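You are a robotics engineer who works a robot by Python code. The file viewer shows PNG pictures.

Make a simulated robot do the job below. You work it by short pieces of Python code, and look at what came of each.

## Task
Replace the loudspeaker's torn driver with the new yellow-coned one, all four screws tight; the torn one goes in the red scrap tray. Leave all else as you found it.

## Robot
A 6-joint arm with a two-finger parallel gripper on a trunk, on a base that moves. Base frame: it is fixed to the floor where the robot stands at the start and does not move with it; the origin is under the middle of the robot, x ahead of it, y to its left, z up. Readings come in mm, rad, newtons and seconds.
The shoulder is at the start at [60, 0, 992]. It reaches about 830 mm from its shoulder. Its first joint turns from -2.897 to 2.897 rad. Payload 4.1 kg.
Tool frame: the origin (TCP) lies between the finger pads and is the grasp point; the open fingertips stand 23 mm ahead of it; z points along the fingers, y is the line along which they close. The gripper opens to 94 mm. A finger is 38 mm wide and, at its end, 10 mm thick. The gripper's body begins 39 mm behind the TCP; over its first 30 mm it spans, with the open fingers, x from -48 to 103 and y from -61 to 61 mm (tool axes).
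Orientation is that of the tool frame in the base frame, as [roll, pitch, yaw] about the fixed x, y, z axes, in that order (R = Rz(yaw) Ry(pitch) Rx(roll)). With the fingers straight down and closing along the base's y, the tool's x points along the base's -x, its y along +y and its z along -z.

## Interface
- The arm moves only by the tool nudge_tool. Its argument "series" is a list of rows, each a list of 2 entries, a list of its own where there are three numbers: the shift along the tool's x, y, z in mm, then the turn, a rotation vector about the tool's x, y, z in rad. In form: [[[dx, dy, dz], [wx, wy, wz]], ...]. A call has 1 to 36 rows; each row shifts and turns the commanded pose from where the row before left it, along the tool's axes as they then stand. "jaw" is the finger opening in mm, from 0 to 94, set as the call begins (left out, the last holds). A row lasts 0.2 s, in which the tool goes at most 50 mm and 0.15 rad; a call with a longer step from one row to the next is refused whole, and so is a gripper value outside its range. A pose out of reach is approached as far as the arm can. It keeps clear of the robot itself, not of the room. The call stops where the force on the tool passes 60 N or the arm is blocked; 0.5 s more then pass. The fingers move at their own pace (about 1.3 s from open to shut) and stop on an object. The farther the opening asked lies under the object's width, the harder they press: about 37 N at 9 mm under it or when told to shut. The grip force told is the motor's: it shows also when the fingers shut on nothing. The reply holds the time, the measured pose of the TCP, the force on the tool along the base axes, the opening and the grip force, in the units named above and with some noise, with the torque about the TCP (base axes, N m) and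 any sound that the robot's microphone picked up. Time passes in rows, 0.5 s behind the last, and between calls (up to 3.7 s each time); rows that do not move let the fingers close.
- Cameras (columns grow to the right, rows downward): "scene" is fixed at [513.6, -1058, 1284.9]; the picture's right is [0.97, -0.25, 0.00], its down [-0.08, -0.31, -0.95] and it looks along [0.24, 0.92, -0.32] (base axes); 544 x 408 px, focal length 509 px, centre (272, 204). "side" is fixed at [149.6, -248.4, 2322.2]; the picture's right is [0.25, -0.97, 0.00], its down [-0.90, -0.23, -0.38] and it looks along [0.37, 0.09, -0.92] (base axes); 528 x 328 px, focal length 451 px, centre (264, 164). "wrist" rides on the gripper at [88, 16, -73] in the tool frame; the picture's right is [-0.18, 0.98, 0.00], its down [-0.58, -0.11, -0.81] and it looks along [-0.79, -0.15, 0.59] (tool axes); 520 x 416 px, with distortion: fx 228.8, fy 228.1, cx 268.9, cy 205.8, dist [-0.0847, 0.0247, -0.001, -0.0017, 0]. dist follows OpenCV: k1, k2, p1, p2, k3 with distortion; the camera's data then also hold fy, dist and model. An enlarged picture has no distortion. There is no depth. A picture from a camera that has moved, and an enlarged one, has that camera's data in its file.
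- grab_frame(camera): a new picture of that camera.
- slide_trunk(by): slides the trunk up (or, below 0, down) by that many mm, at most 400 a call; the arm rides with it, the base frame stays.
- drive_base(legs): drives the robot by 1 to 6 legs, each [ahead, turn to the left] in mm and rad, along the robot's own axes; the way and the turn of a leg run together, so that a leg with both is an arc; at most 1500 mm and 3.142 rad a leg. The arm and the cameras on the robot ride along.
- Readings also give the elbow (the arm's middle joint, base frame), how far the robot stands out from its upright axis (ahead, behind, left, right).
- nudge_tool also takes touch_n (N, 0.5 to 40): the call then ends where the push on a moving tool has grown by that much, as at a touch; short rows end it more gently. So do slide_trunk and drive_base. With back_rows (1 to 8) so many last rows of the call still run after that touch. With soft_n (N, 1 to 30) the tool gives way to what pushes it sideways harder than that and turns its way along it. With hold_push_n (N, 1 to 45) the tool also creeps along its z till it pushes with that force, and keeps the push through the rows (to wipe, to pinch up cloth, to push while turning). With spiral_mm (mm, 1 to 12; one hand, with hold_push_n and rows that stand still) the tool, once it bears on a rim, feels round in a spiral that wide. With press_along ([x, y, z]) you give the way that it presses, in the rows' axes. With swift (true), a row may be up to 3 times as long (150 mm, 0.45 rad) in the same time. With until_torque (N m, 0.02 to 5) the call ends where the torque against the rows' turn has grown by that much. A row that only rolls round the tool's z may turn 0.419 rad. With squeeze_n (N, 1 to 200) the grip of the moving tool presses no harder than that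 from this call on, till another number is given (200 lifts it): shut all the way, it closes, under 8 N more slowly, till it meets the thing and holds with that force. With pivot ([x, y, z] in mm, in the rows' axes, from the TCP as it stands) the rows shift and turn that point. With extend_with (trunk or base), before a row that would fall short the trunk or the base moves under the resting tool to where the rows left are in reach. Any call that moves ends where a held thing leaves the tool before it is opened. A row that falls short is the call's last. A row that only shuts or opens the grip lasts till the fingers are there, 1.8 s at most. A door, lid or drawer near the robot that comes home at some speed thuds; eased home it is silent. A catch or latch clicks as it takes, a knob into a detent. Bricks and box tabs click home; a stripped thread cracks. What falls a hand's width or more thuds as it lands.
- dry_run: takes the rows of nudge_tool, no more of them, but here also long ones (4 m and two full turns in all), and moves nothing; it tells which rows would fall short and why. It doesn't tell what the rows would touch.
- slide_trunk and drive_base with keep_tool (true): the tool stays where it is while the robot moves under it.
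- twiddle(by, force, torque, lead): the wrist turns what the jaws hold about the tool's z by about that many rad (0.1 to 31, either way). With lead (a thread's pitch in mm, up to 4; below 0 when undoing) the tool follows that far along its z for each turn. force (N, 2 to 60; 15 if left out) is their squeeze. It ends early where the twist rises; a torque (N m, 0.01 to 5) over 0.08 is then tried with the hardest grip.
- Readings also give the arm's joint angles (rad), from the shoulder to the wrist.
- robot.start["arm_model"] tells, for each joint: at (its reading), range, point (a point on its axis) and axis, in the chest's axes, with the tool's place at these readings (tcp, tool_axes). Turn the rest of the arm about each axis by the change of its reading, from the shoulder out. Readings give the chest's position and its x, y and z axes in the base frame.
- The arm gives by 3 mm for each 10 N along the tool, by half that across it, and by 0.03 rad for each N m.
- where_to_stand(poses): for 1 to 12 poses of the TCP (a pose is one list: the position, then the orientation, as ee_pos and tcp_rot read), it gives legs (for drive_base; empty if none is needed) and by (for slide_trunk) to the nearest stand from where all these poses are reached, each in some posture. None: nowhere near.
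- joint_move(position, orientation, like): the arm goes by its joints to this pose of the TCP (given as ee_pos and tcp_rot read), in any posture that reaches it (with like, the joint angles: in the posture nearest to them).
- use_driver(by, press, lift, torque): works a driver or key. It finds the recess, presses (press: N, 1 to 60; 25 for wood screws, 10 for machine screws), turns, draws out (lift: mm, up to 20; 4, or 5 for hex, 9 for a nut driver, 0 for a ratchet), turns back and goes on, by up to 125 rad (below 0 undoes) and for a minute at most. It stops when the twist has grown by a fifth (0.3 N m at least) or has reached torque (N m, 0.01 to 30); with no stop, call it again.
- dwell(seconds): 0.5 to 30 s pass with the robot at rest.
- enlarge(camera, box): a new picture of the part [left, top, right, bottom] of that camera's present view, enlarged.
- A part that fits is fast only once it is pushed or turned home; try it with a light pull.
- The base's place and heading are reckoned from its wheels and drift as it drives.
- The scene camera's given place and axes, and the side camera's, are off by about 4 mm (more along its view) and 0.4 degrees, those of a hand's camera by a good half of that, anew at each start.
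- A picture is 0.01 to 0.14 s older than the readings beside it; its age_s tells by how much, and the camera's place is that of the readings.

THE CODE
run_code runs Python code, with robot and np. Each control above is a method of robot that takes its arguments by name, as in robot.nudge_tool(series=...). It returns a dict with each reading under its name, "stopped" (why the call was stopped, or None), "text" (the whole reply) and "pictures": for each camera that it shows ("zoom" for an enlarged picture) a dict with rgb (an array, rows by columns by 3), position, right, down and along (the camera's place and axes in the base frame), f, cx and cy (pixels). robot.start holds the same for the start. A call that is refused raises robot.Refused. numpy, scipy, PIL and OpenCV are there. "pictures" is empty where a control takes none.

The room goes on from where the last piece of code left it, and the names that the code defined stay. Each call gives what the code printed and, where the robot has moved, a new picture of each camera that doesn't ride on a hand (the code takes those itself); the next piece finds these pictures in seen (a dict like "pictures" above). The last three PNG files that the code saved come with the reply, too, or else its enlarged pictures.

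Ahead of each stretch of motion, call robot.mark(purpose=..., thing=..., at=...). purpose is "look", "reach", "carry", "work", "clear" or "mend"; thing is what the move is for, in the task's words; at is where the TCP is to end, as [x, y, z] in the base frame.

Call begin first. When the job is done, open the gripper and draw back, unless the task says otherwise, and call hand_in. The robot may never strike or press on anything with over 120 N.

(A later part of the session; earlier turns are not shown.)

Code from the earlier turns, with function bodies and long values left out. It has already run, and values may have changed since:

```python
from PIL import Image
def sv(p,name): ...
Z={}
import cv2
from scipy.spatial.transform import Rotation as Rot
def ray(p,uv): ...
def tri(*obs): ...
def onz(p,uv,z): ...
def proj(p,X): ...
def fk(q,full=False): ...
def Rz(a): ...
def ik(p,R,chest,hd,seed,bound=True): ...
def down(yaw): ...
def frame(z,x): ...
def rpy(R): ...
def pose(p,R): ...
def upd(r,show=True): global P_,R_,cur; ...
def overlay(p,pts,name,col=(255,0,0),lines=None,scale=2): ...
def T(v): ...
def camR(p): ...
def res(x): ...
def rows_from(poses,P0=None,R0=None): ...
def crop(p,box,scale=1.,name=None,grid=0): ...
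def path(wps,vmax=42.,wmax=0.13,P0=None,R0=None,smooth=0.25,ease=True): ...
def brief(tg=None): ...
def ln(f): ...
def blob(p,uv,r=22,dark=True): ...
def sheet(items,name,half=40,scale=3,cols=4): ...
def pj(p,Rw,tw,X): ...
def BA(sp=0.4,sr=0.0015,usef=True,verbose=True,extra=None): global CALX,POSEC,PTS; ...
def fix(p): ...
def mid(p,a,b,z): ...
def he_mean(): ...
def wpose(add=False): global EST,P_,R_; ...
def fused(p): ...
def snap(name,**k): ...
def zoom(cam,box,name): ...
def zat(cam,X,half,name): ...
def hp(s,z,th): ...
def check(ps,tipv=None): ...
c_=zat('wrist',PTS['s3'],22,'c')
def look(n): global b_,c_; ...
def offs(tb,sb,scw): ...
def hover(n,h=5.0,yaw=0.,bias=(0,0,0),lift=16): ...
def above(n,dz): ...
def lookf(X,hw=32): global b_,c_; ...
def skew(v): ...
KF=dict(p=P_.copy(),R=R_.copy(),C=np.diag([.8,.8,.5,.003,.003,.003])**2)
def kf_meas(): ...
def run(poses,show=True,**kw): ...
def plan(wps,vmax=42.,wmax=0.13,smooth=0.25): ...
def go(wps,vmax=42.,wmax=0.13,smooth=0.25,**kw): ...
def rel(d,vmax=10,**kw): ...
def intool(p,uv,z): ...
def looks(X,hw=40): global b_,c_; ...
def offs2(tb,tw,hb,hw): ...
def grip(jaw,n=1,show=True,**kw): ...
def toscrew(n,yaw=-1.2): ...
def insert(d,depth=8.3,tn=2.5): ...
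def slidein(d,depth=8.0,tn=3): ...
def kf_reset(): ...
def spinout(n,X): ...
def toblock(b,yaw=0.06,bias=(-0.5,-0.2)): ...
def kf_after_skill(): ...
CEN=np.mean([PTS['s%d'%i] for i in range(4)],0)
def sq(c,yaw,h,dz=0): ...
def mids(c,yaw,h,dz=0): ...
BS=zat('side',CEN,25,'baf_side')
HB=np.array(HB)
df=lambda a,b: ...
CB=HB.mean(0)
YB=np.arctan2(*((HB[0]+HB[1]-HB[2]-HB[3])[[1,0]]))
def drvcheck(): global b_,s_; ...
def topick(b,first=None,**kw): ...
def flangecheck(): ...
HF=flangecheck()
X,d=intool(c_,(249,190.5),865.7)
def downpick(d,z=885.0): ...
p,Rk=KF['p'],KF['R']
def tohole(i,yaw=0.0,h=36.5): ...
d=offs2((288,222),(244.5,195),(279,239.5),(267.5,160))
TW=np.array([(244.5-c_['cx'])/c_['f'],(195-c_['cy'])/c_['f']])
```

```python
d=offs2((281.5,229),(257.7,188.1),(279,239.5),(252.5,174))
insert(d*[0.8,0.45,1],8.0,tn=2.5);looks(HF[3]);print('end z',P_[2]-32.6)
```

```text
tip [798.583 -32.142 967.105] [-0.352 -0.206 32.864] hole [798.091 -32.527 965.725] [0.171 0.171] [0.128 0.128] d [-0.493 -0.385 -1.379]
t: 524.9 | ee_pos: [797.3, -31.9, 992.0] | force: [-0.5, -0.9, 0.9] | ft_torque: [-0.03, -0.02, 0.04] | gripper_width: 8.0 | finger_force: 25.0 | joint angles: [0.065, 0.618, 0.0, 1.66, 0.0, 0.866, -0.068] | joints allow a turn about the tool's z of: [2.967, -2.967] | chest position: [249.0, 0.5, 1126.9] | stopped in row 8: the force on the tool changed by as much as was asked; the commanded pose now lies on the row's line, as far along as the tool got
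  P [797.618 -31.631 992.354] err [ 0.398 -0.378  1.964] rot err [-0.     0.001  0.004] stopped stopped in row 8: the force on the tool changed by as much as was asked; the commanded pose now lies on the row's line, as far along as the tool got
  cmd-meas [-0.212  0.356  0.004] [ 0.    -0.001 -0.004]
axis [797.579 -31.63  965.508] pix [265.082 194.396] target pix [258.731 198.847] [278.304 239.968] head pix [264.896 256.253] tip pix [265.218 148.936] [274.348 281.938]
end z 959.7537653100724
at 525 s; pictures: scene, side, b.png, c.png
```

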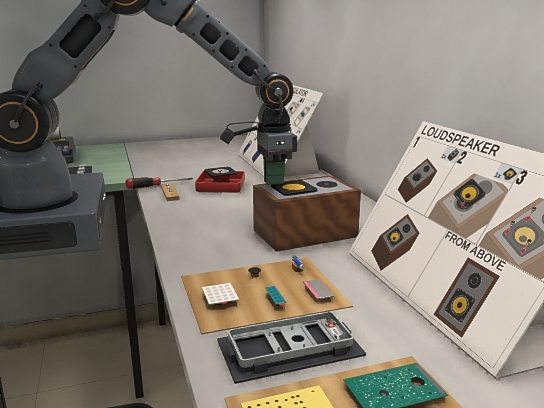

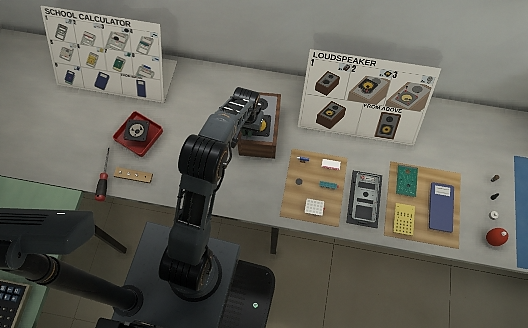

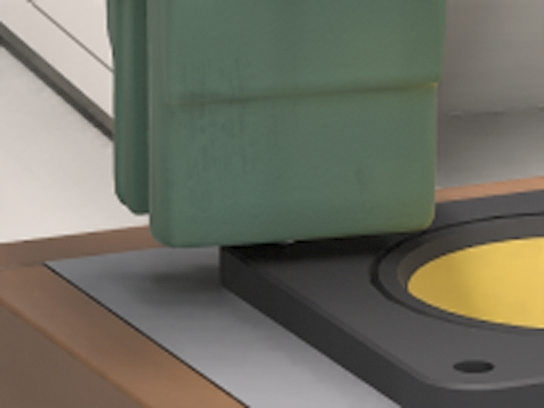

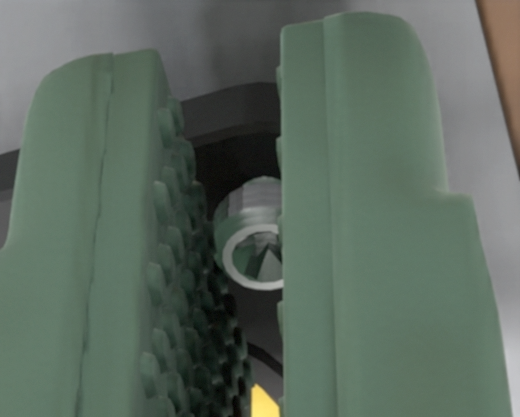

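```python
def spinin(i,by=21):
    robot.mark(purpose='work',thing='screw',at=list(P_-[0,0,by/2/np.pi*0.8]))
    upd(robot.twiddle(by=by,force=15,lead=0.8),False);wpose();kf_after_skill();brief();print(P_,cur['stopped'])
    lookf(HF[i]+[0,0,5],45)
spinin(3)
```

```text
t: 581.3 | ee_pos: [797.9, -32.4, 988.9] | force: [0.0, 1.0, -0.5] | mean force: [0.09, -0.47, 0.08] | ft_torque: [0.0, 0.0, 0.02] | gripper_width: 14.8 | finger_force: 0.1 | joint angles: [0.065, 0.623, 0.0, 1.662, -0.002, 0.855, -1.052] | chest position: [249.0, 0.6, 1126.9] | fingers rolled: 20.996 | strokes: 11
[797.855 -31.79  989.092] None
axis [797.88  -31.817 970.508] pix [258.799 225.643] target pix [254.865 223.503] [276.895 247.987]
at 581 s; pictures: scene, side, c.png, b.png
```

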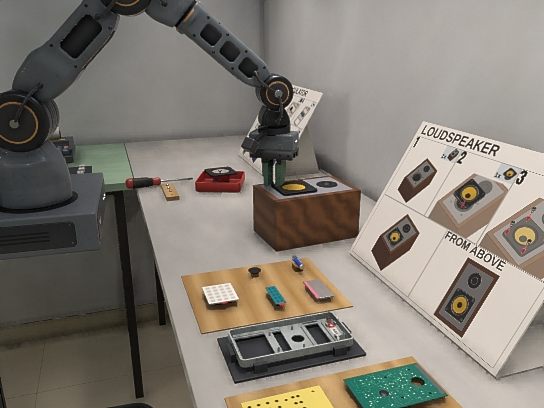

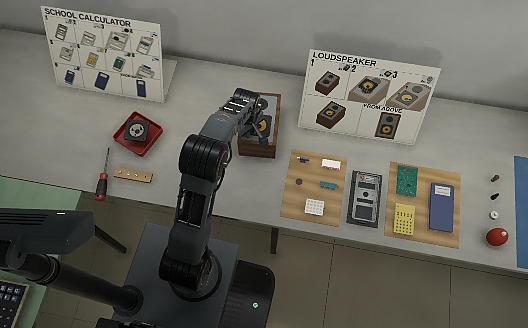

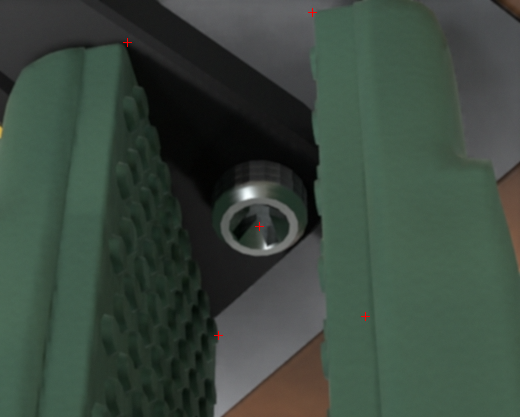

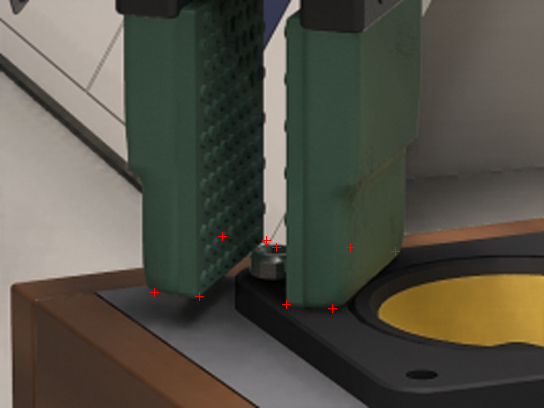

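```python
robot.mark(purpose='clear',thing='screw',at=list(P_+[0,0,35]))
def topick(b,**kw):
    X=PTS[b]+[-0.2,-0.3,4.0];R=down(0.06);tg=X+[0,0,23+7]
    robot.mark(purpose='reach',thing='screw',at=list(X+[0,0,19]))
    p,Rk=KF['p'],KF['R'];Rm=lambda u:Rk@Rot.from_rotvec(u*Rot.from_matrix(Rk.T@R).as_rotvec()).as_matrix()
    ps=[(p+[0,0,7],Rk)]+path([(np.r_[p[:2],1030],Rk),(np.r_[(p[:2]*0.6+tg[:2]*0.4),1020],Rm(0.4)),(tg+[0,0,40],R),(tg+[0,0,4],R)],32,0.145,p+[0,0,7],Rk,0.4)+[(tg,R)]
    run(ps,**kw);lookf(X,45)
topick('b2',jaw=20)
HF=flangecheck()
Image.open('d.png').save('b.png')
for n in 'ac': Image.open(n+'.png').save(n+'.png')
```

```text
t: 585.4 | ee_pos: [592.4, 315.7, 895.6] | force: [-0.5, -0.1, 0.3] | ft_torque: [0.04, 0.0, 0.01] | gripper_width: 20.1 | finger_force: 0.0 | joint angles: [-0.834, 0.681, 0.0, 1.937, 0.009, 0.524, 0.766] | joints allow a turn about the tool's z of: [2.094, -3.665] | chest position: [249.0, 0.7, 1126.9]
  P [593.295 315.699 895.957] err [0.532 0.764 0.223] rot err [0.003 0.002 0.001] stopped None
  cmd-meas [-0.008 -0.289  0.026] [-0.001 -0.001 -0.002]
axis [593.228 315.788 865.735] pix [264.64  191.636] target pix [255.526 188.745] [276.915 234.345]
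[862.192 -24.503 965.568] [ 1.09  -1.788  0.018] [0.15 0.15]
[869.536 -88.08  965.517] [-0.957 -2.058 -0.033] [0.027 0.027]
[805.907 -95.724 965.452] [-1.279 -0.311 -0.098] [0.161 0.161]
[797.181 -33.259 964.5  ] [-0.614 -1.154 -1.05 ] [1.296 1.296]
at 585 s; pictures: scene, side, b.png, a.png, c.png
```

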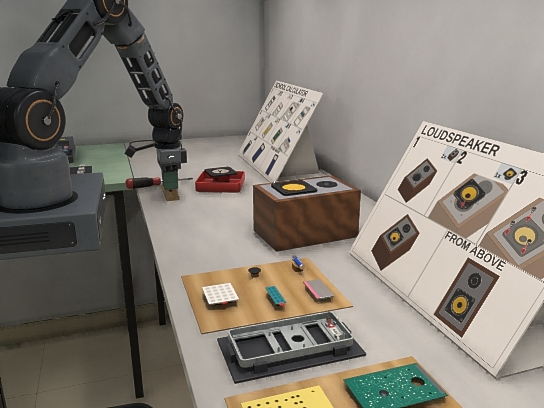

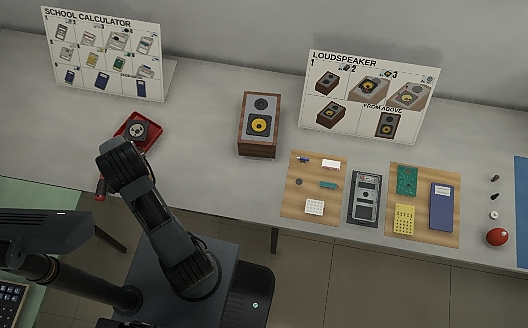

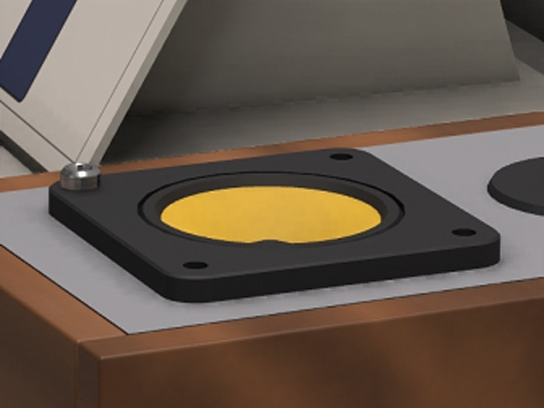

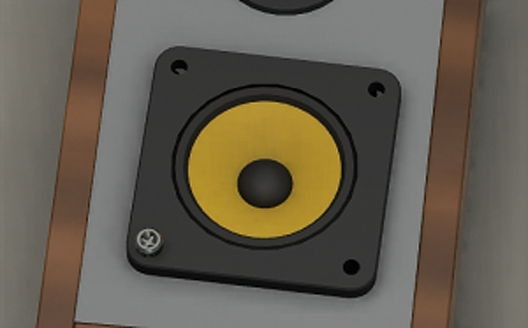

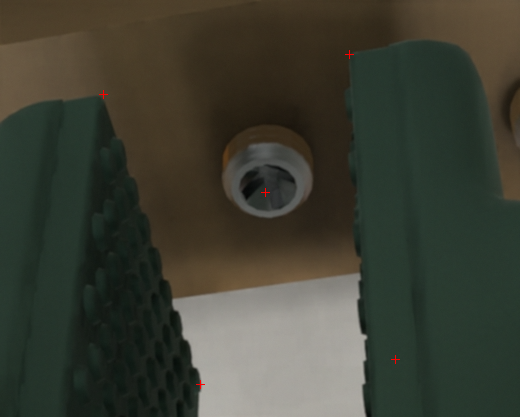

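```python
print(tri((fix(Z['a']),(149,239.5)),(fix(Z['d']),(80.5,167.5))),PTS['s3'])
X,d=intool(c_,(268,188),865.7)
def downpick(d,z=884.7):
    p,Rk=KF['p'],KF['R'];dz=z-P_[2]
    run([(p+[d[0],d[1],dz*u],Rk) for u in (0.35,0.65,0.85,0.95,1)],touch_n=2.5);lookf(X,45)
downpick(d*0.7)
```

```text
(array([797.72 , -31.822, 969.932]), array([0.123, 0.123])) [798.023 -32.031 969.333]
seen [592.854 316.171 865.7  ] off axis (base) [-0.374  0.383] tool [ 0.35   0.405 30.259]
t: 586.6 | ee_pos: [591.4, 315.8, 886.1] | force: [-1.7, -0.3, 2.1] | ft_torque: [-0.01, -0.01, -0.07] | gripper_width: 20.1 | finger_force: 0.0 | joint angles: [-0.838, 0.71, 0.0, 1.932, 0.009, 0.499, 0.766] | joints allow a turn about the tool's z of: [2.094, -3.665] | chest position: [248.9, 0.6, 1126.9]
  P [592.293 316.335 885.441] err [-0.732  0.657  0.715] rot err [0.002 0.001 0.003] stopped None
  cmd-meas [ 0.385 -0.422 -0.34 ] [-0.001 -0.    -0.002]
axis [592.252 316.402 865.7  ] pix [258.524 223.082] target pix [256.886 228.134] [276.922 232.896]
at 587 s; pictures: scene, side, c.png, b.png
```

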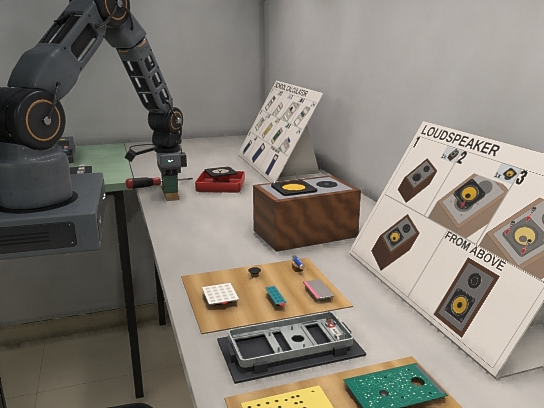

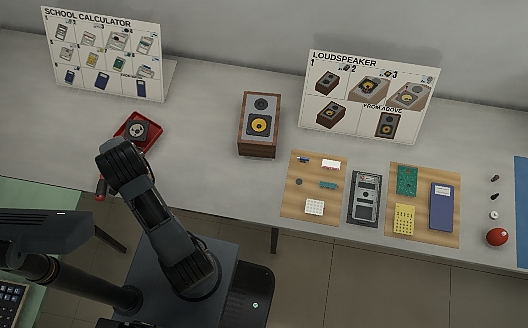

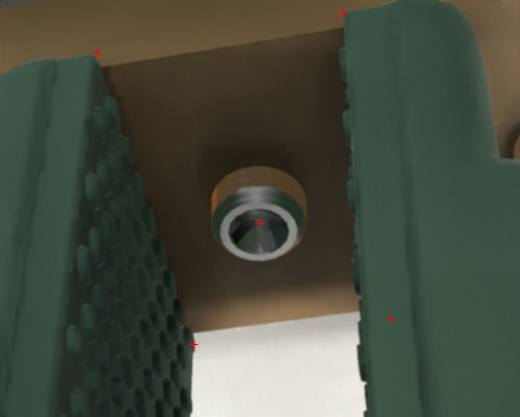

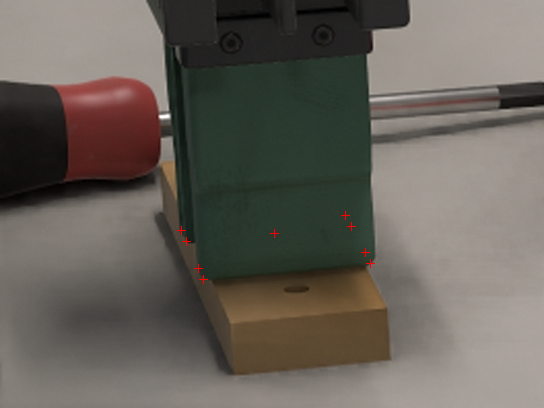

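```python
def pinch(up=0.0):
    if up: rel([0,0,up],show=False)
    grip(0,squeeze_n=25)
    lookf(X,45);Image.open('c.png').save('a.png')
    assert 7<cur['gripper_width']<9.5
pinch()
tohole(1)
```

```text
t: 587.7 | ee_pos: [591.6, 315.3, 886.1] | force: [-1.1, -0.9, 2.6] | mean force: [-0.12, -0.44, 1.67] | ft_torque: [0.0, 0.0, 0.04] | gripper_width: 7.8 | finger_force: 27.6 | joint angles: [-0.838, 0.709, 0.0, 1.932, 0.0, 0.499, 0.775] | joints allow a turn about the tool's z of: [2.094, -3.665] | chest position: [248.9, 0.5, 1126.9]
  P [592.652 315.55  885.935]
axis [592.681 315.583 865.7  ] pix [258.534 219.512] target pix [264.934 220.313] [276.922 232.896]
t: 592.8 | ee_pos: [868.2, -88.1, 1002.1] | force: [0.2, 0.4, -0.5] | ft_torque: [0.02, 0.01, 0.0] | gripper_width: 7.7 | finger_force: 26.6 | joint angles: [0.155, 0.831, 0.0, 1.248, -0.002, 1.059, -0.161] | joints allow a turn about the tool's z of: [3.142, -2.793] | chest position: [249.2, 0.5, 1126.9]
  P [ 869.289  -88.062 1001.148] err [-0.247  0.018 -0.869] rot err [-0.003 -0.004  0.004] stopped None
  cmd-meas [0.019 0.123 0.385] [ 0.003  0.003 -0.004]
axis [869.415 -88.154 965.518] pix [259.073 163.049] target pix [260.122 164.014] [268.594 250.793] head pix [258.697 288.693] tip pix [259.017 181.671] [268.323 232.047]
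at 593 s; pictures: scene, side, a.png, b.png, c.png
```

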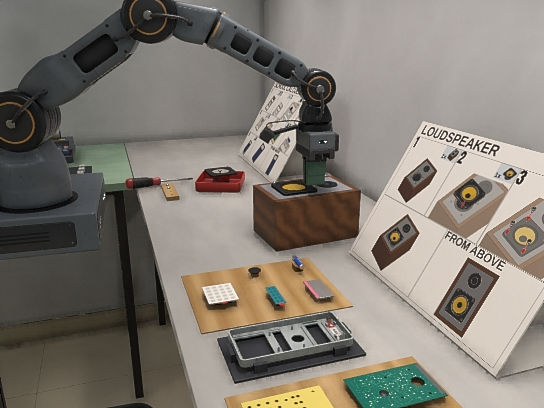

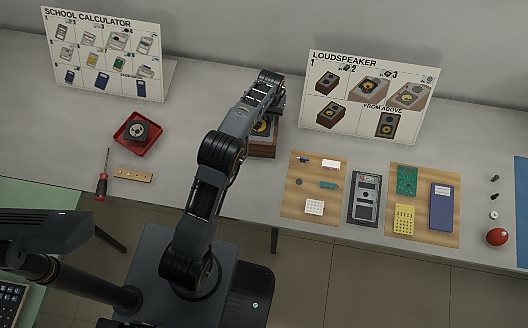

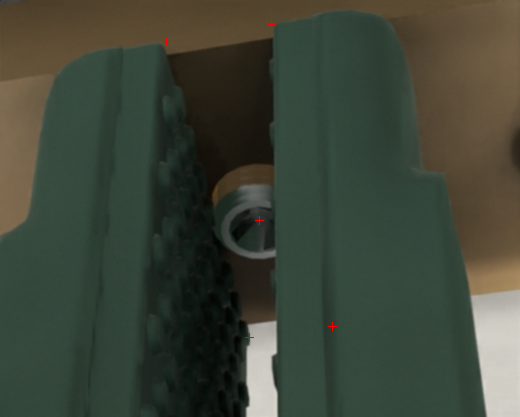

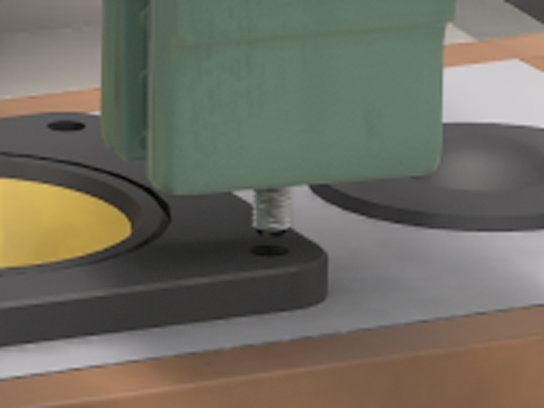

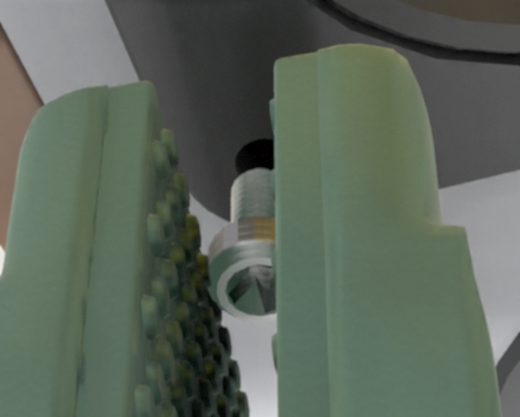

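```python
d=offs2((271,230),(257.5,188),(269,250.5),(264,163))
p,Rk=KF['p'],KF['R'];dl=np.array([d[0],d[1]*0.7,0]);g=-d[2]
run([(p+dl+[0,0,-z],Rk) for z in (g*0.3,g*0.7,g+0.3,g+1.3,g+2.8,g+4.2)],touch_n=2.5);looks(HF[1]);print('end z',P_[2]-32.7)
```

```text
tip [869.739 -88.348 968.495] [-0.334 -0.203 32.655] hole [869.659 -87.741 965.404] [0.046 0.046] [0.067 0.067] d [-0.08   0.607 -3.091]
t: 594.4 | ee_pos: [867.9, -89.4, 992.6] | force: [0.0, -0.3, 0.1] | ft_torque: [-0.01, 0.03, -0.01] | gripper_width: 7.7 | finger_force: 26.8 | joint angles: [0.155, 0.841, 0.0, 1.253, -0.002, 1.044, -0.159] | joints allow a turn about the tool's z of: [3.142, -2.793] | chest position: [249.1, 0.5, 1126.9]
  P [869.228 -88.382 993.433] err [-0.001 -0.868 -0.809] rot err [-0.003 -0.004  0.003] stopped None
  cmd-meas [-0.161  0.781  0.506] [ 0.004  0.003 -0.003]
axis [869.332 -88.45  965.518] pix [258.606 192.701] target pix [263.202 193.92 ] [268.594 250.793] head pix [258.396 262.653] tip pix [258.718 155.336] [267.293 288.282]
end z 960.7334609543169
at 594 s; pictures: scene, side, b.png, c.png
```

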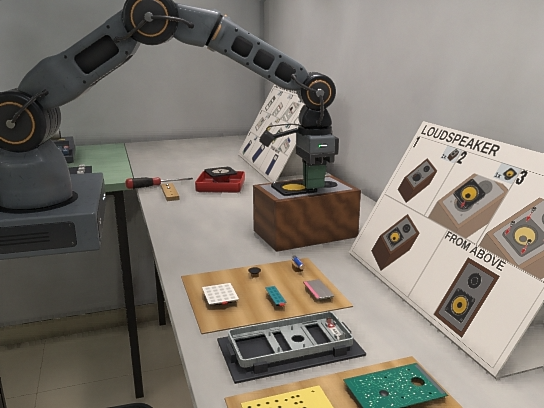

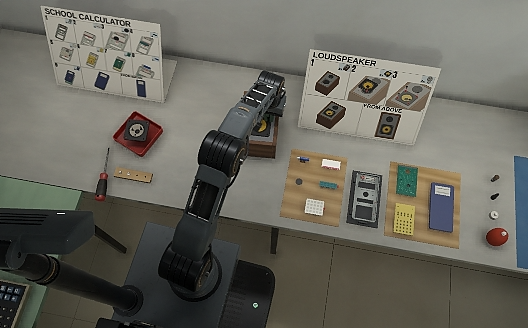

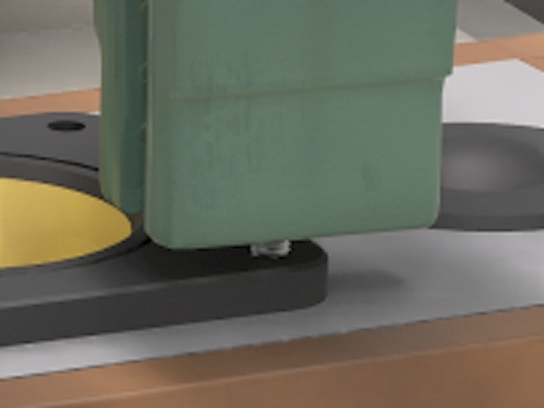

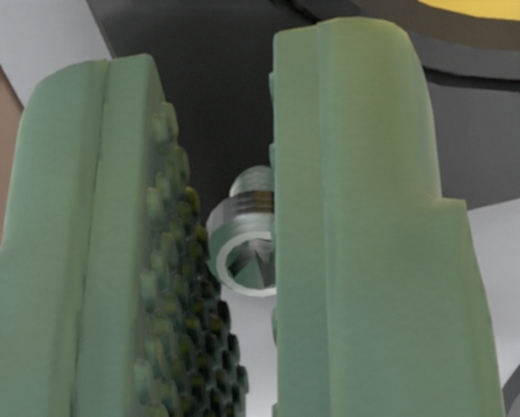

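```python
rel([0.9,2.2,0],vmax=0.8,touch_n=6)
def fl2(idx):
    s_=zat('side',CEN,25,'a');bb=zat('scene',CEN,28,'d');H=sq(np.r_[CB[:2],965.55],YB,32)
    for i in idx:
        X=H[i];a,n1=blob(s_,proj(s_,X),14);b,n2=blob(bb,proj(bb,X),16)
        print(i,'side',(onz(s_,a,965.55)-X)[:2],n1,'scene',(onz(bb,b,965.55)-X)[:2],'px',b-proj(bb,X),n2)
    overlay(s_,H,'a.png');overlay(bb,H,'b.png')
looks(HB[1]+[0,0,6]);fl2([0,2]);print('screw',T([-0.33,-0.2,32.7]),HB[1])
```

```text
t: 595.5 | ee_pos: [869.1, -85.0, 995.0] | force: [0.2, 0.1, -0.2] | ft_torque: [0.01, 0.0, 0.0] | gripper_width: 7.7 | finger_force: 26.8 | joint angles: [0.152, 0.84, 0.0, 1.255, 0.0, 1.045, -0.155] | joints allow a turn about the tool's z of: [3.142, -2.793] | chest position: [249.2, 0.6, 1126.9]
  P [869.276 -85.365 994.671] err [-0.691  0.035  0.732] rot err [-0.001 -0.003  0.003] stopped None
  cmd-meas [ 0.459 -0.016 -0.443] [ 0.001  0.003 -0.003]
axis [869.383 -85.37  965.563] pix [258.633 183.78 ] target pix [253.837 194.578] [270.121 245.507] head pix [258.396 262.653] tip pix [258.718 155.336] [260.117 272.725]
0 side [-0.701 -3.388] 262 scene [-0.289  0.112] px [-1.346 -0.039] 110
2 side [-0.046 -0.331] 198 scene [ 0.243 -0.348] px [1.55  0.379] 145
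screw [869.727 -85.569 961.973] [870.482 -86.004 959.563]
at 595 s; pictures: scene, side, d.png, a.png, b.png
```

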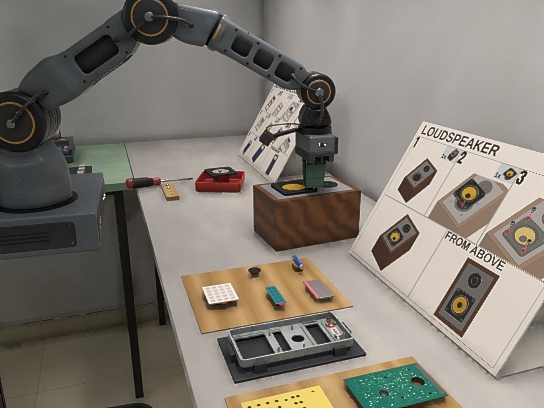

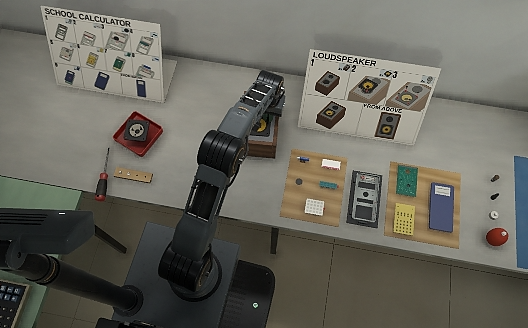

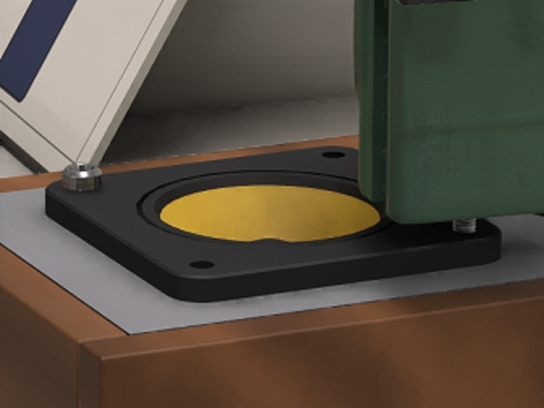

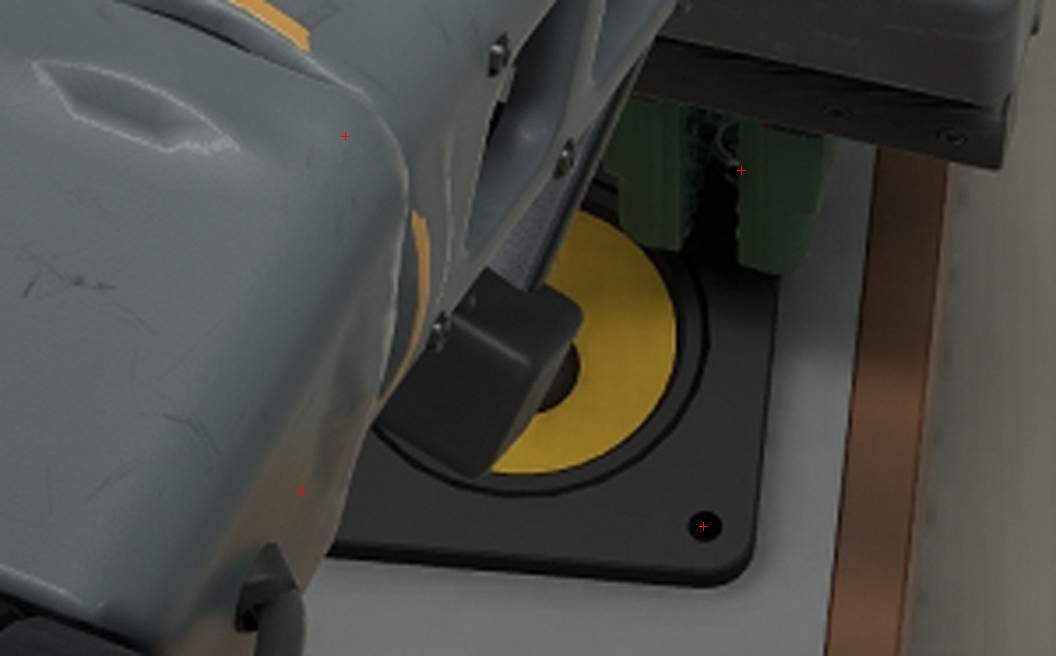

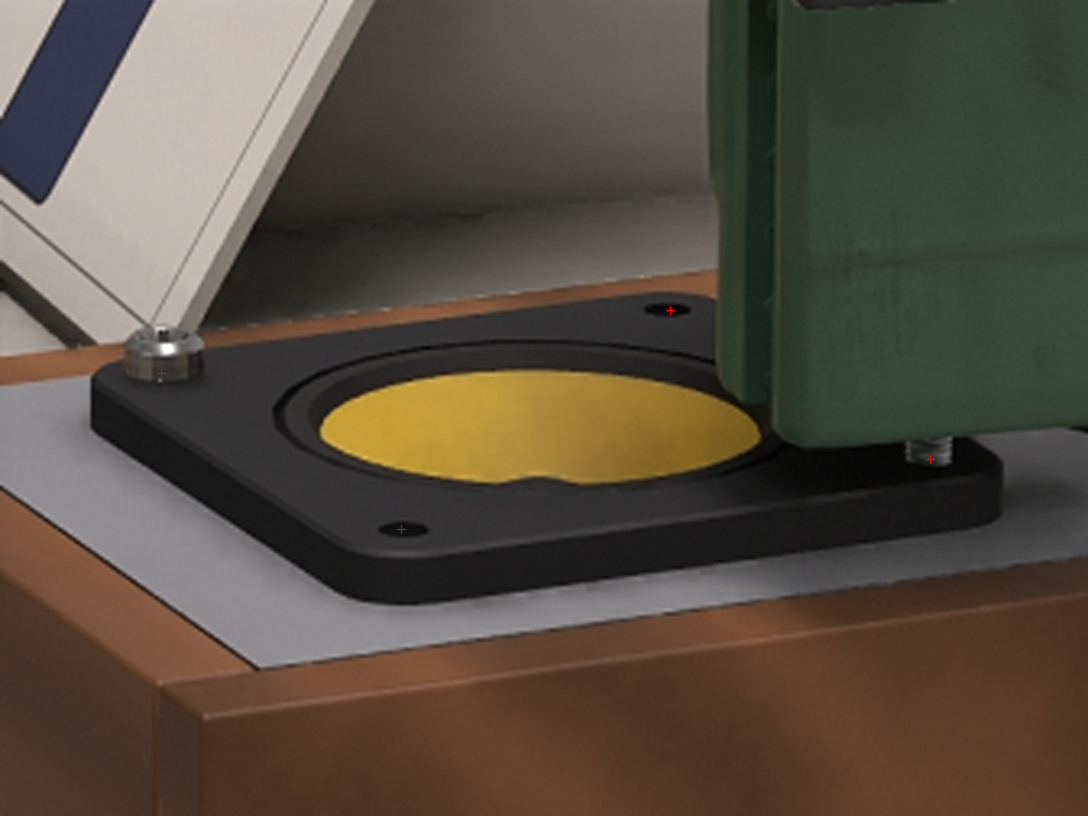

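```python
p,Rk=KF['p'],KF['R'];dl=np.array([0.15,-0.1,0])
run([(p+dl+[0,0,-z],Rk) for z in (0.8,1.6,2.4,3.2,4.0)],touch_n=2.5);print('end z',P_[2]-32.7)
assert cur['stopped'] and 958<P_[2]-32.7<960.8
spinin(1,20)
```

```text
t: 596.8 | ee_pos: [868.6, -86.6, 993.0] | force: [-0.5, -1.2, 0.3] | ft_torque: [-0.03, -0.01, -0.01] | gripper_width: 7.7 | finger_force: 27.4 | joint angles: [0.152, 0.843, 0.0, 1.255, -0.002, 1.038, -0.154] | joints allow a turn about the tool's z of: [3.142, -2.793] | chest position: [249.0, 0.4, 1126.9] | stopped in row 4: the force on the tool changed by as much as was asked; the commanded pose now lies on the row's line, as far along as the tool got
  P [869.32  -86.438 992.157] err [-0.565 -0.957  1.928] rot err [-0.003 -0.004  0.003] stopped stopped in row 4: the force on the tool changed by as much as was asked; the commanded pose now lies on the row's line, as far along as the tool got
  cmd-meas [0.284 0.865 0.006] [ 0.003  0.003 -0.003]
end z 959.4567218553096
t: 652.2 | ee_pos: [869.6, -85.4, 989.7] | force: [0.0, -0.2, -0.5] | mean force: [0.31, -0.02, 0.35] | ft_torque: [-0.02, -0.03, 0.02] | gripper_width: 34.9 | finger_force: 0.1 | joint angles: [0.15, 0.852, 0.0, 1.25, 0.002, 1.037, -2.117] | chest position: [249.1, 0.5, 1126.9] | fingers rolled: 20.001 | strokes: 10
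[870.166 -85.439 989.323] None
axis [870.21  -85.411 970.517] pix [252.904 235.616] target pix [265.981 215.403] [270.061 243.248]
at 652 s; pictures: scene, side, c.png, b.png
```

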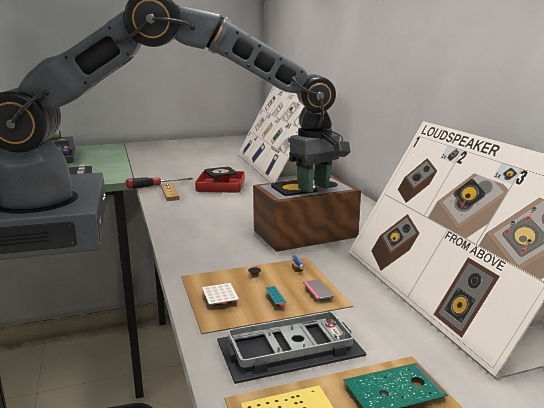

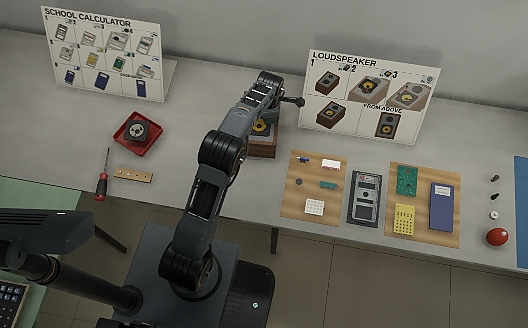

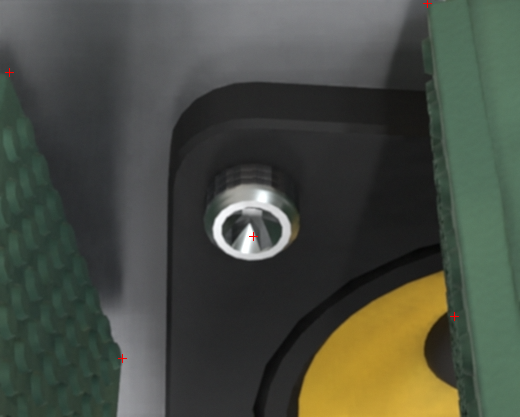

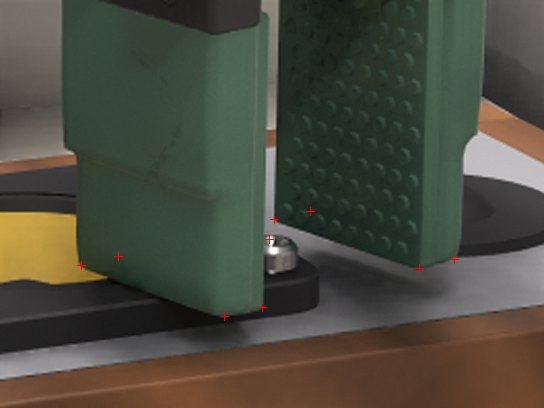

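```python
robot.mark(purpose='clear',thing='screw',at=list(P_+[0,0,35]))
topick('b1',jaw=20)
HF=flangecheck()
Image.open('d.png').save('b.png')
for n in 'ac': Image.open(n+'.png').save(n+'.png')
```

```text
t: 656.9 | ee_pos: [590.4, 343.9, 895.0] | force: [-0.6, -0.2, -0.7] | ft_torque: [0.0, 0.02, -0.02] | gripper_width: 19.8 | finger_force: 0.1 | joint angles: [-0.887, 0.721, 0.0, 1.855, -0.005, 0.564, 0.827] | joints allow a turn about the tool's z of: [2.094, -3.84] | chest position: [249.0, 0.7, 1126.9]
  P [590.727 344.603 895.237] err [-0.245 -0.256 -0.516] rot err [-0.001 -0.003  0.002] stopped None
  cmd-meas [-0.136  0.013 -0.008] [ 0.     0.001 -0.001]
axis [590.805 344.573 865.753] pix [259.025 190.652] target pix [262.096 191.715] [271.519 234.811]
[861.646 -23.391 965.589] [ 0.543 -0.677  0.039] [0. 0.]
[869.673 -86.463 964.113] [-0.82  -0.441 -1.437] [0.843 0.843]
[807.428 -95.875 965.44 ] [ 0.242 -0.462 -0.11 ] [0.119 0.119]
[797.531 -32.983 964.503] [-0.265 -0.877 -1.047] [1.524 1.524]
at 657 s; pictures: scene, side, b.png, a.png, c.png
```

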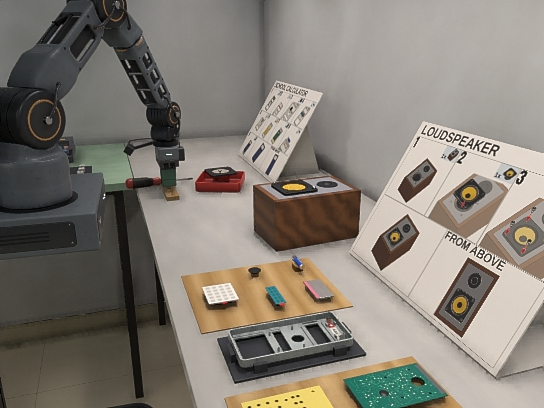

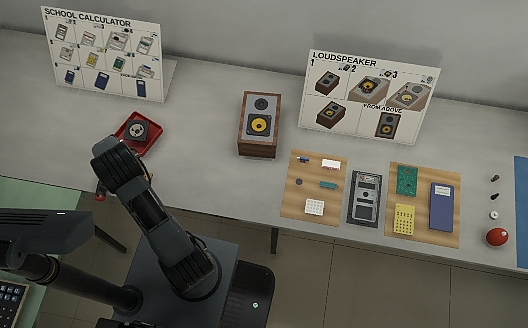

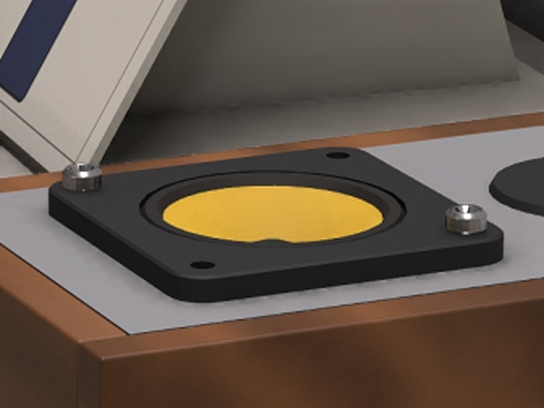

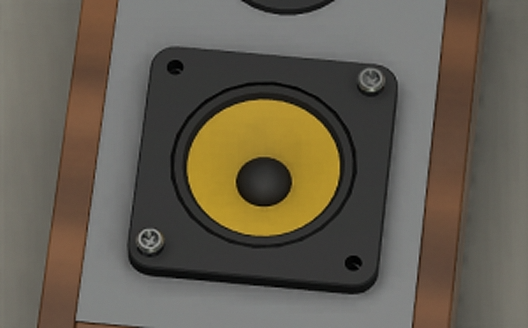

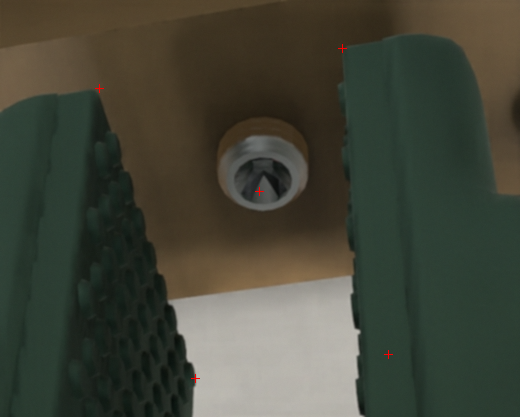

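```python
def ortho(p,z,c,half,res=0.2):
    n=int(2*half/res);g=(np.arange(n)-n/2+0.5)*res;Xs,Ys=np.meshgrid(c[0]+g,c[1]+g)
    Q=np.stack([Xs,Ys,np.full_like(Xs,z)],-1)-p['position'];w=Q@p['along']
    u=p['cx']+p['f']*(Q@p['right'])/w-0.5;v=p['cy']+p['f']*(Q@p['down'])/w-0.5
    im=cv2.remap(p['rgb'],u.astype(np.float32),v.astype(np.float32),cv2.INTER_CUBIC);H,W=p['rgb'].shape[:2]
    return im,(u>4)&(u<W-5)&(v>4)&(v<H-5),Xs,Ys
def cabshift():
    s_=zat('side',CEN,25,'e');a,ma,Xs,Ys=ortho(BS,959.5,CB,80);b,mb,_,_=ortho(s_,959.5,CB,80)
    L=np.stack([Xs-CB[0],Ys-CB[1]],-1)@Rz(YB)[:2,:2]
    m=ma&mb&((np.abs(L[...,1])>48)|(L[...,0]>52)|(L[...,0]<-48))&(np.abs(L[...,1])<66)&(L[...,0]>-70)
    f=lambda im:cv2.GaussianBlur(im[...,2].astype(np.float32),(0,0),1.5)
    cc,Wm=cv2.findTransformECC(f(a),f(b),np.eye(2,3,dtype=np.float32),cv2.MOTION_EUCLIDEAN,(3,200,1e-7),m.astype(np.uint8),1)
    n=a.shape[0];out=[]
    for h in HB:
        px=(h[:2]-CB[:2])/0.2+n/2-0.5;out.append((Wm[:,:2]@px+Wm[:,2]-px)*0.2)
    print('cabinet shift at holes',np.array(out).round(2).tolist(),round(cc,3));return np.array(out)
CS=cabshift()
X,d=intool(c_,(263,181),865.7)
downpick(d*0.8-[0.3,0.35,0],884.9)
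```

```text
cabinet shift at holes [[0.24, -0.17], [-0.0, -0.21], [-0.04, 0.03], [0.2, 0.07]] 0.999
seen [589.72  345.101 865.7  ] off axis (base) [-1.085  0.528] tool [ 1.05   0.594 29.534]
t: 658.1 | ee_pos: [588.1, 344.5, 884.8] | force: [0.7, 0.0, -0.4] | ft_torque: [0.02, -0.01, 0.02] | gripper_width: 19.8 | finger_force: 0.1 | joint angles: [-0.89, 0.744, 0.0, 1.854, -0.005, 0.543, 0.829] | joints allow a turn about the tool's z of: [2.094, -3.84] | chest position: [249.0, 0.7, 1126.9]
  P [588.878 344.848 885.167] err [-0.546  0.16   0.276] rot err [-0.    -0.001  0.002] stopped None
  cmd-meas [ 0.252 -0.109 -0.136] [ 0.     0.001 -0.002]
axis [588.928 344.832 865.7  ] pix [258.818 219.205] target pix [262.659 225.246] [278.209 235.155]
at 658 s; pictures: scene, side, e.png, c.png, b.png
```

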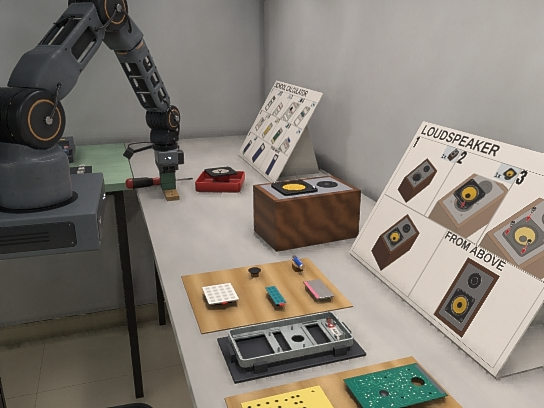

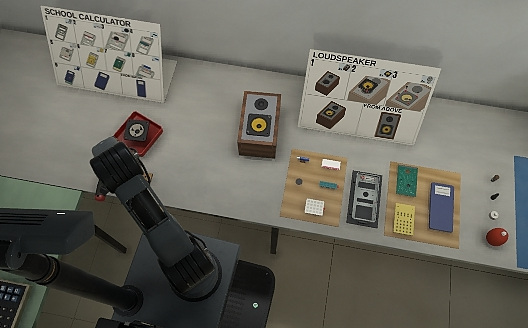

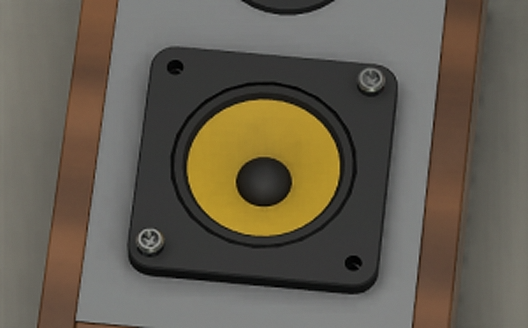

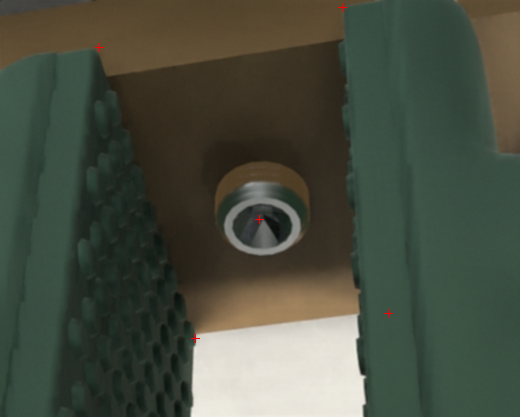

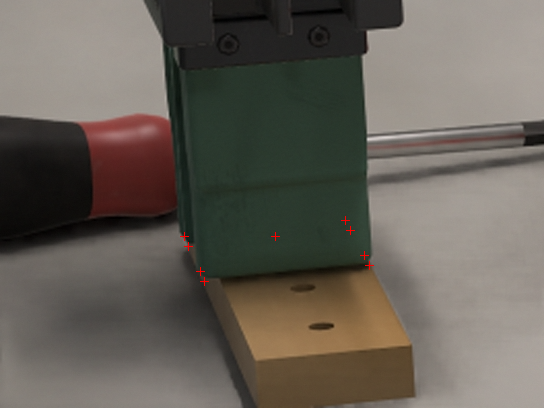

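```python
pinch()
tohole(2)
```

```text
t: 659.5 | ee_pos: [587.6, 344.9, 886.0] | force: [-0.2, 0.6, 0.3] | mean force: [-0.31, 0.03, 0.33] | ft_torque: [0.02, -0.01, -0.03] | gripper_width: 7.8 | finger_force: 23.6 | joint angles: [-0.892, 0.745, 0.0, 1.852, -0.005, 0.545, 0.831] | joints allow a turn about the tool's z of: [2.094, -3.84] | chest position: [249.0, 0.6, 1126.9]
  P [588.174 345.54  885.565]
axis [588.221 345.511 865.7  ] pix [258.827 216.326] target pix [256.478 228.575] [278.209 235.155]
t: 664.8 | ee_pos: [808.0, -96.3, 1001.2] | force: [0.2, -0.4, -0.2] | ft_torque: [0.04, -0.01, -0.03] | gripper_width: 7.8 | finger_force: 23.7 | joint angles: [0.19, 0.653, 0.0, 1.567, -0.002, 0.925, -0.188] | joints allow a turn about the tool's z of: [3.142, -2.793] | chest position: [249.0, 0.6, 1126.9]
  P [ 807.914  -96.622 1001.512] err [ 0.486 -0.747 -0.428] rot err [ 0.001  0.003 -0.002] stopped None
  cmd-meas [-0.236  0.594  0.015] [-0.    -0.002  0.002]
axis [807.813 -96.603 965.44 ] pix [259.082 166.874] target pix [266.197 162.159] [268.913 241.161] head pix [258.697 295.593] tip pix [259.017 188.571] [273.605 219.978]
at 665 s; pictures: scene, side, a.png, b.png, c.png
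```

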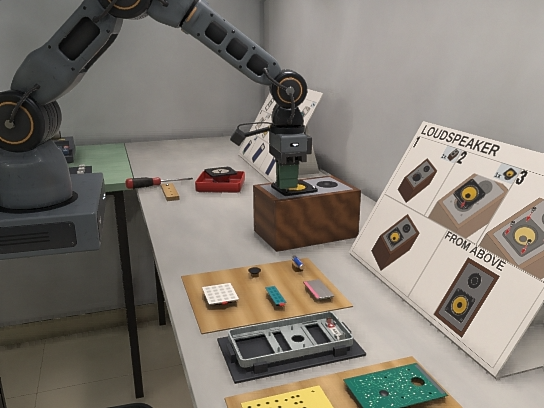

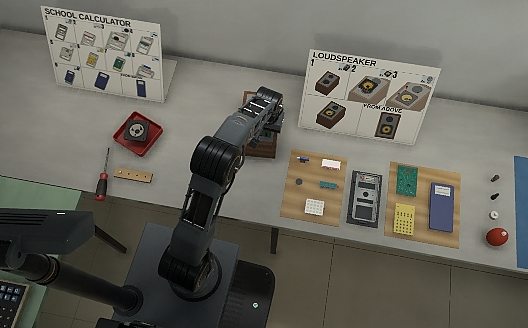

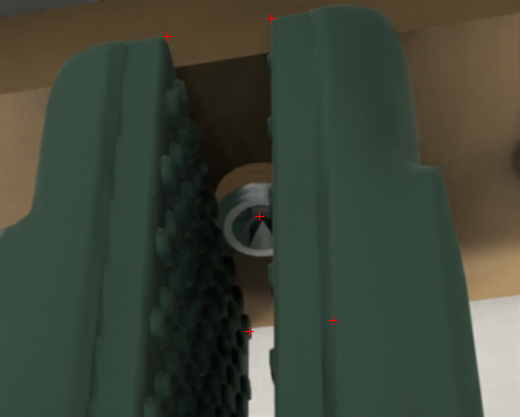

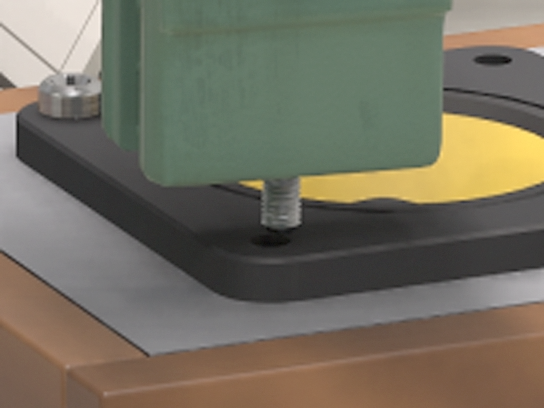

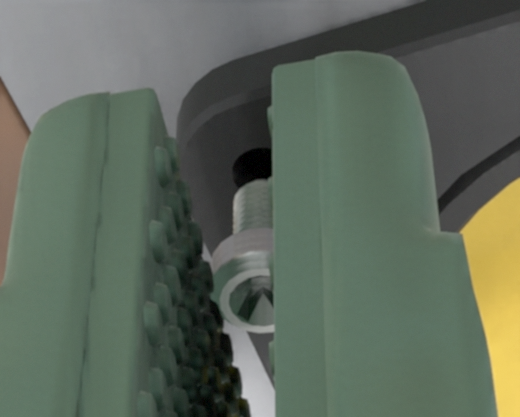

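```python
d=offs2((281,227),(259,199),(271,240),(261.5,171.5))
insert(d*[0.9,1,1]+[-0.1,0.15,0],7.5,tn=2.5);looks(HF[2]);print('end z',P_[2]-33.6,'screw',T([-1.1,-0.2,33.6]),HB[2][:2]+CS[2])
```

```text
tip [809.045 -96.881 967.787] [-1.225 -0.274 33.721] hole [807.74  -96.39  965.878] [0.37 0.37] [0.228 0.228] d [-1.305  0.491 -1.909]
t: 667.0 | ee_pos: [805.4, -95.8, 993.0] | force: [-0.9, 0.8, 0.1] | ft_torque: [0.05, 0.03, 0.01] | gripper_width: 7.6 | finger_force: 23.2 | joint angles: [0.19, 0.663, 0.0, 1.576, 0.0, 0.906, -0.188] | joints allow a turn about the tool's z of: [3.142, -2.793] | chest position: [249.0, 0.6, 1126.9] | stopped in row 8: the force on the tool changed by as much as was asked; the commanded pose now lies on the row's line, as far along as the tool got
  P [806.26  -95.2   993.308] err [-0.144  0.187  1.19 ] rot err [-0.     0.002 -0.002] stopped stopped in row 8: the force on the tool changed by as much as was asked; the commanded pose now lies on the row's line, as far along as the tool got
  cmd-meas [ 0.269 -0.214 -0.008] [ 0.    -0.002  0.002]
axis [806.17  -95.192 965.44 ] pix [265.105 186.665] target pix [260.148 199.022] [268.913 241.161] head pix [264.896 256.253] tip pix [265.218 148.936] [257.739 277.998]
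end z 959.7076512310723 screw [807.252 -95.393 959.704] [807.174 -95.351]
at 667 s; pictures: scene, side, b.png, c.png
```

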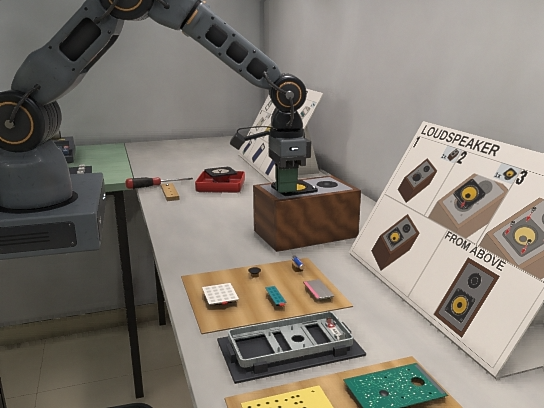

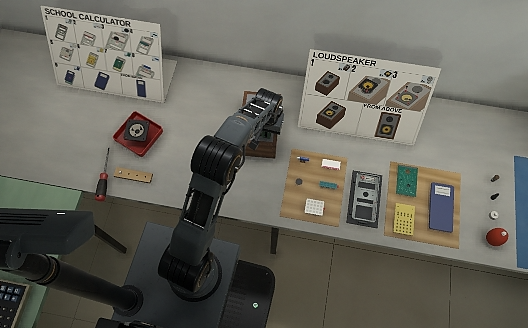

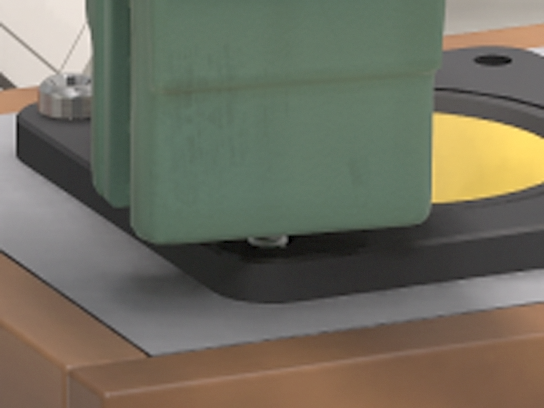

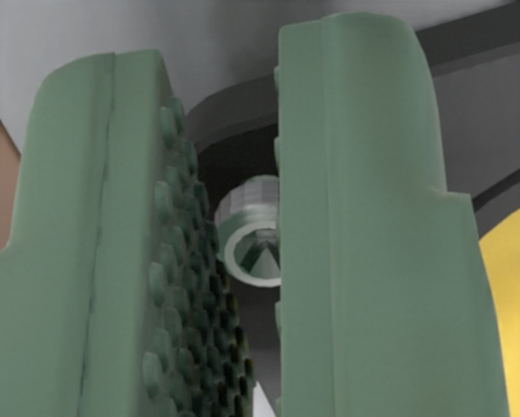

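```python
spinin(2,21)
```

```text
t: 711.4 | ee_pos: [807.0, -96.1, 989.5] | force: [0.0, 0.0, -1.2] | mean force: [0.19, -0.19, 0.32] | ft_torque: [0.0, -0.02, 0.05] | gripper_width: 14.6 | finger_force: 0.0 | joint angles: [0.192, 0.672, 0.0, 1.571, 0.009, 0.904, 1.963] | chest position: [249.1, 0.5, 1126.9] | fingers rolled: 20.996 | strokes: 8
[807.652 -95.826 990.506] None
axis [807.564 -95.679 970.441] pix [258.531 220.733] target pix [258.955 222.623] [269.798 247.637]
at 711 s; pictures: scene, side, c.png, b.png
```

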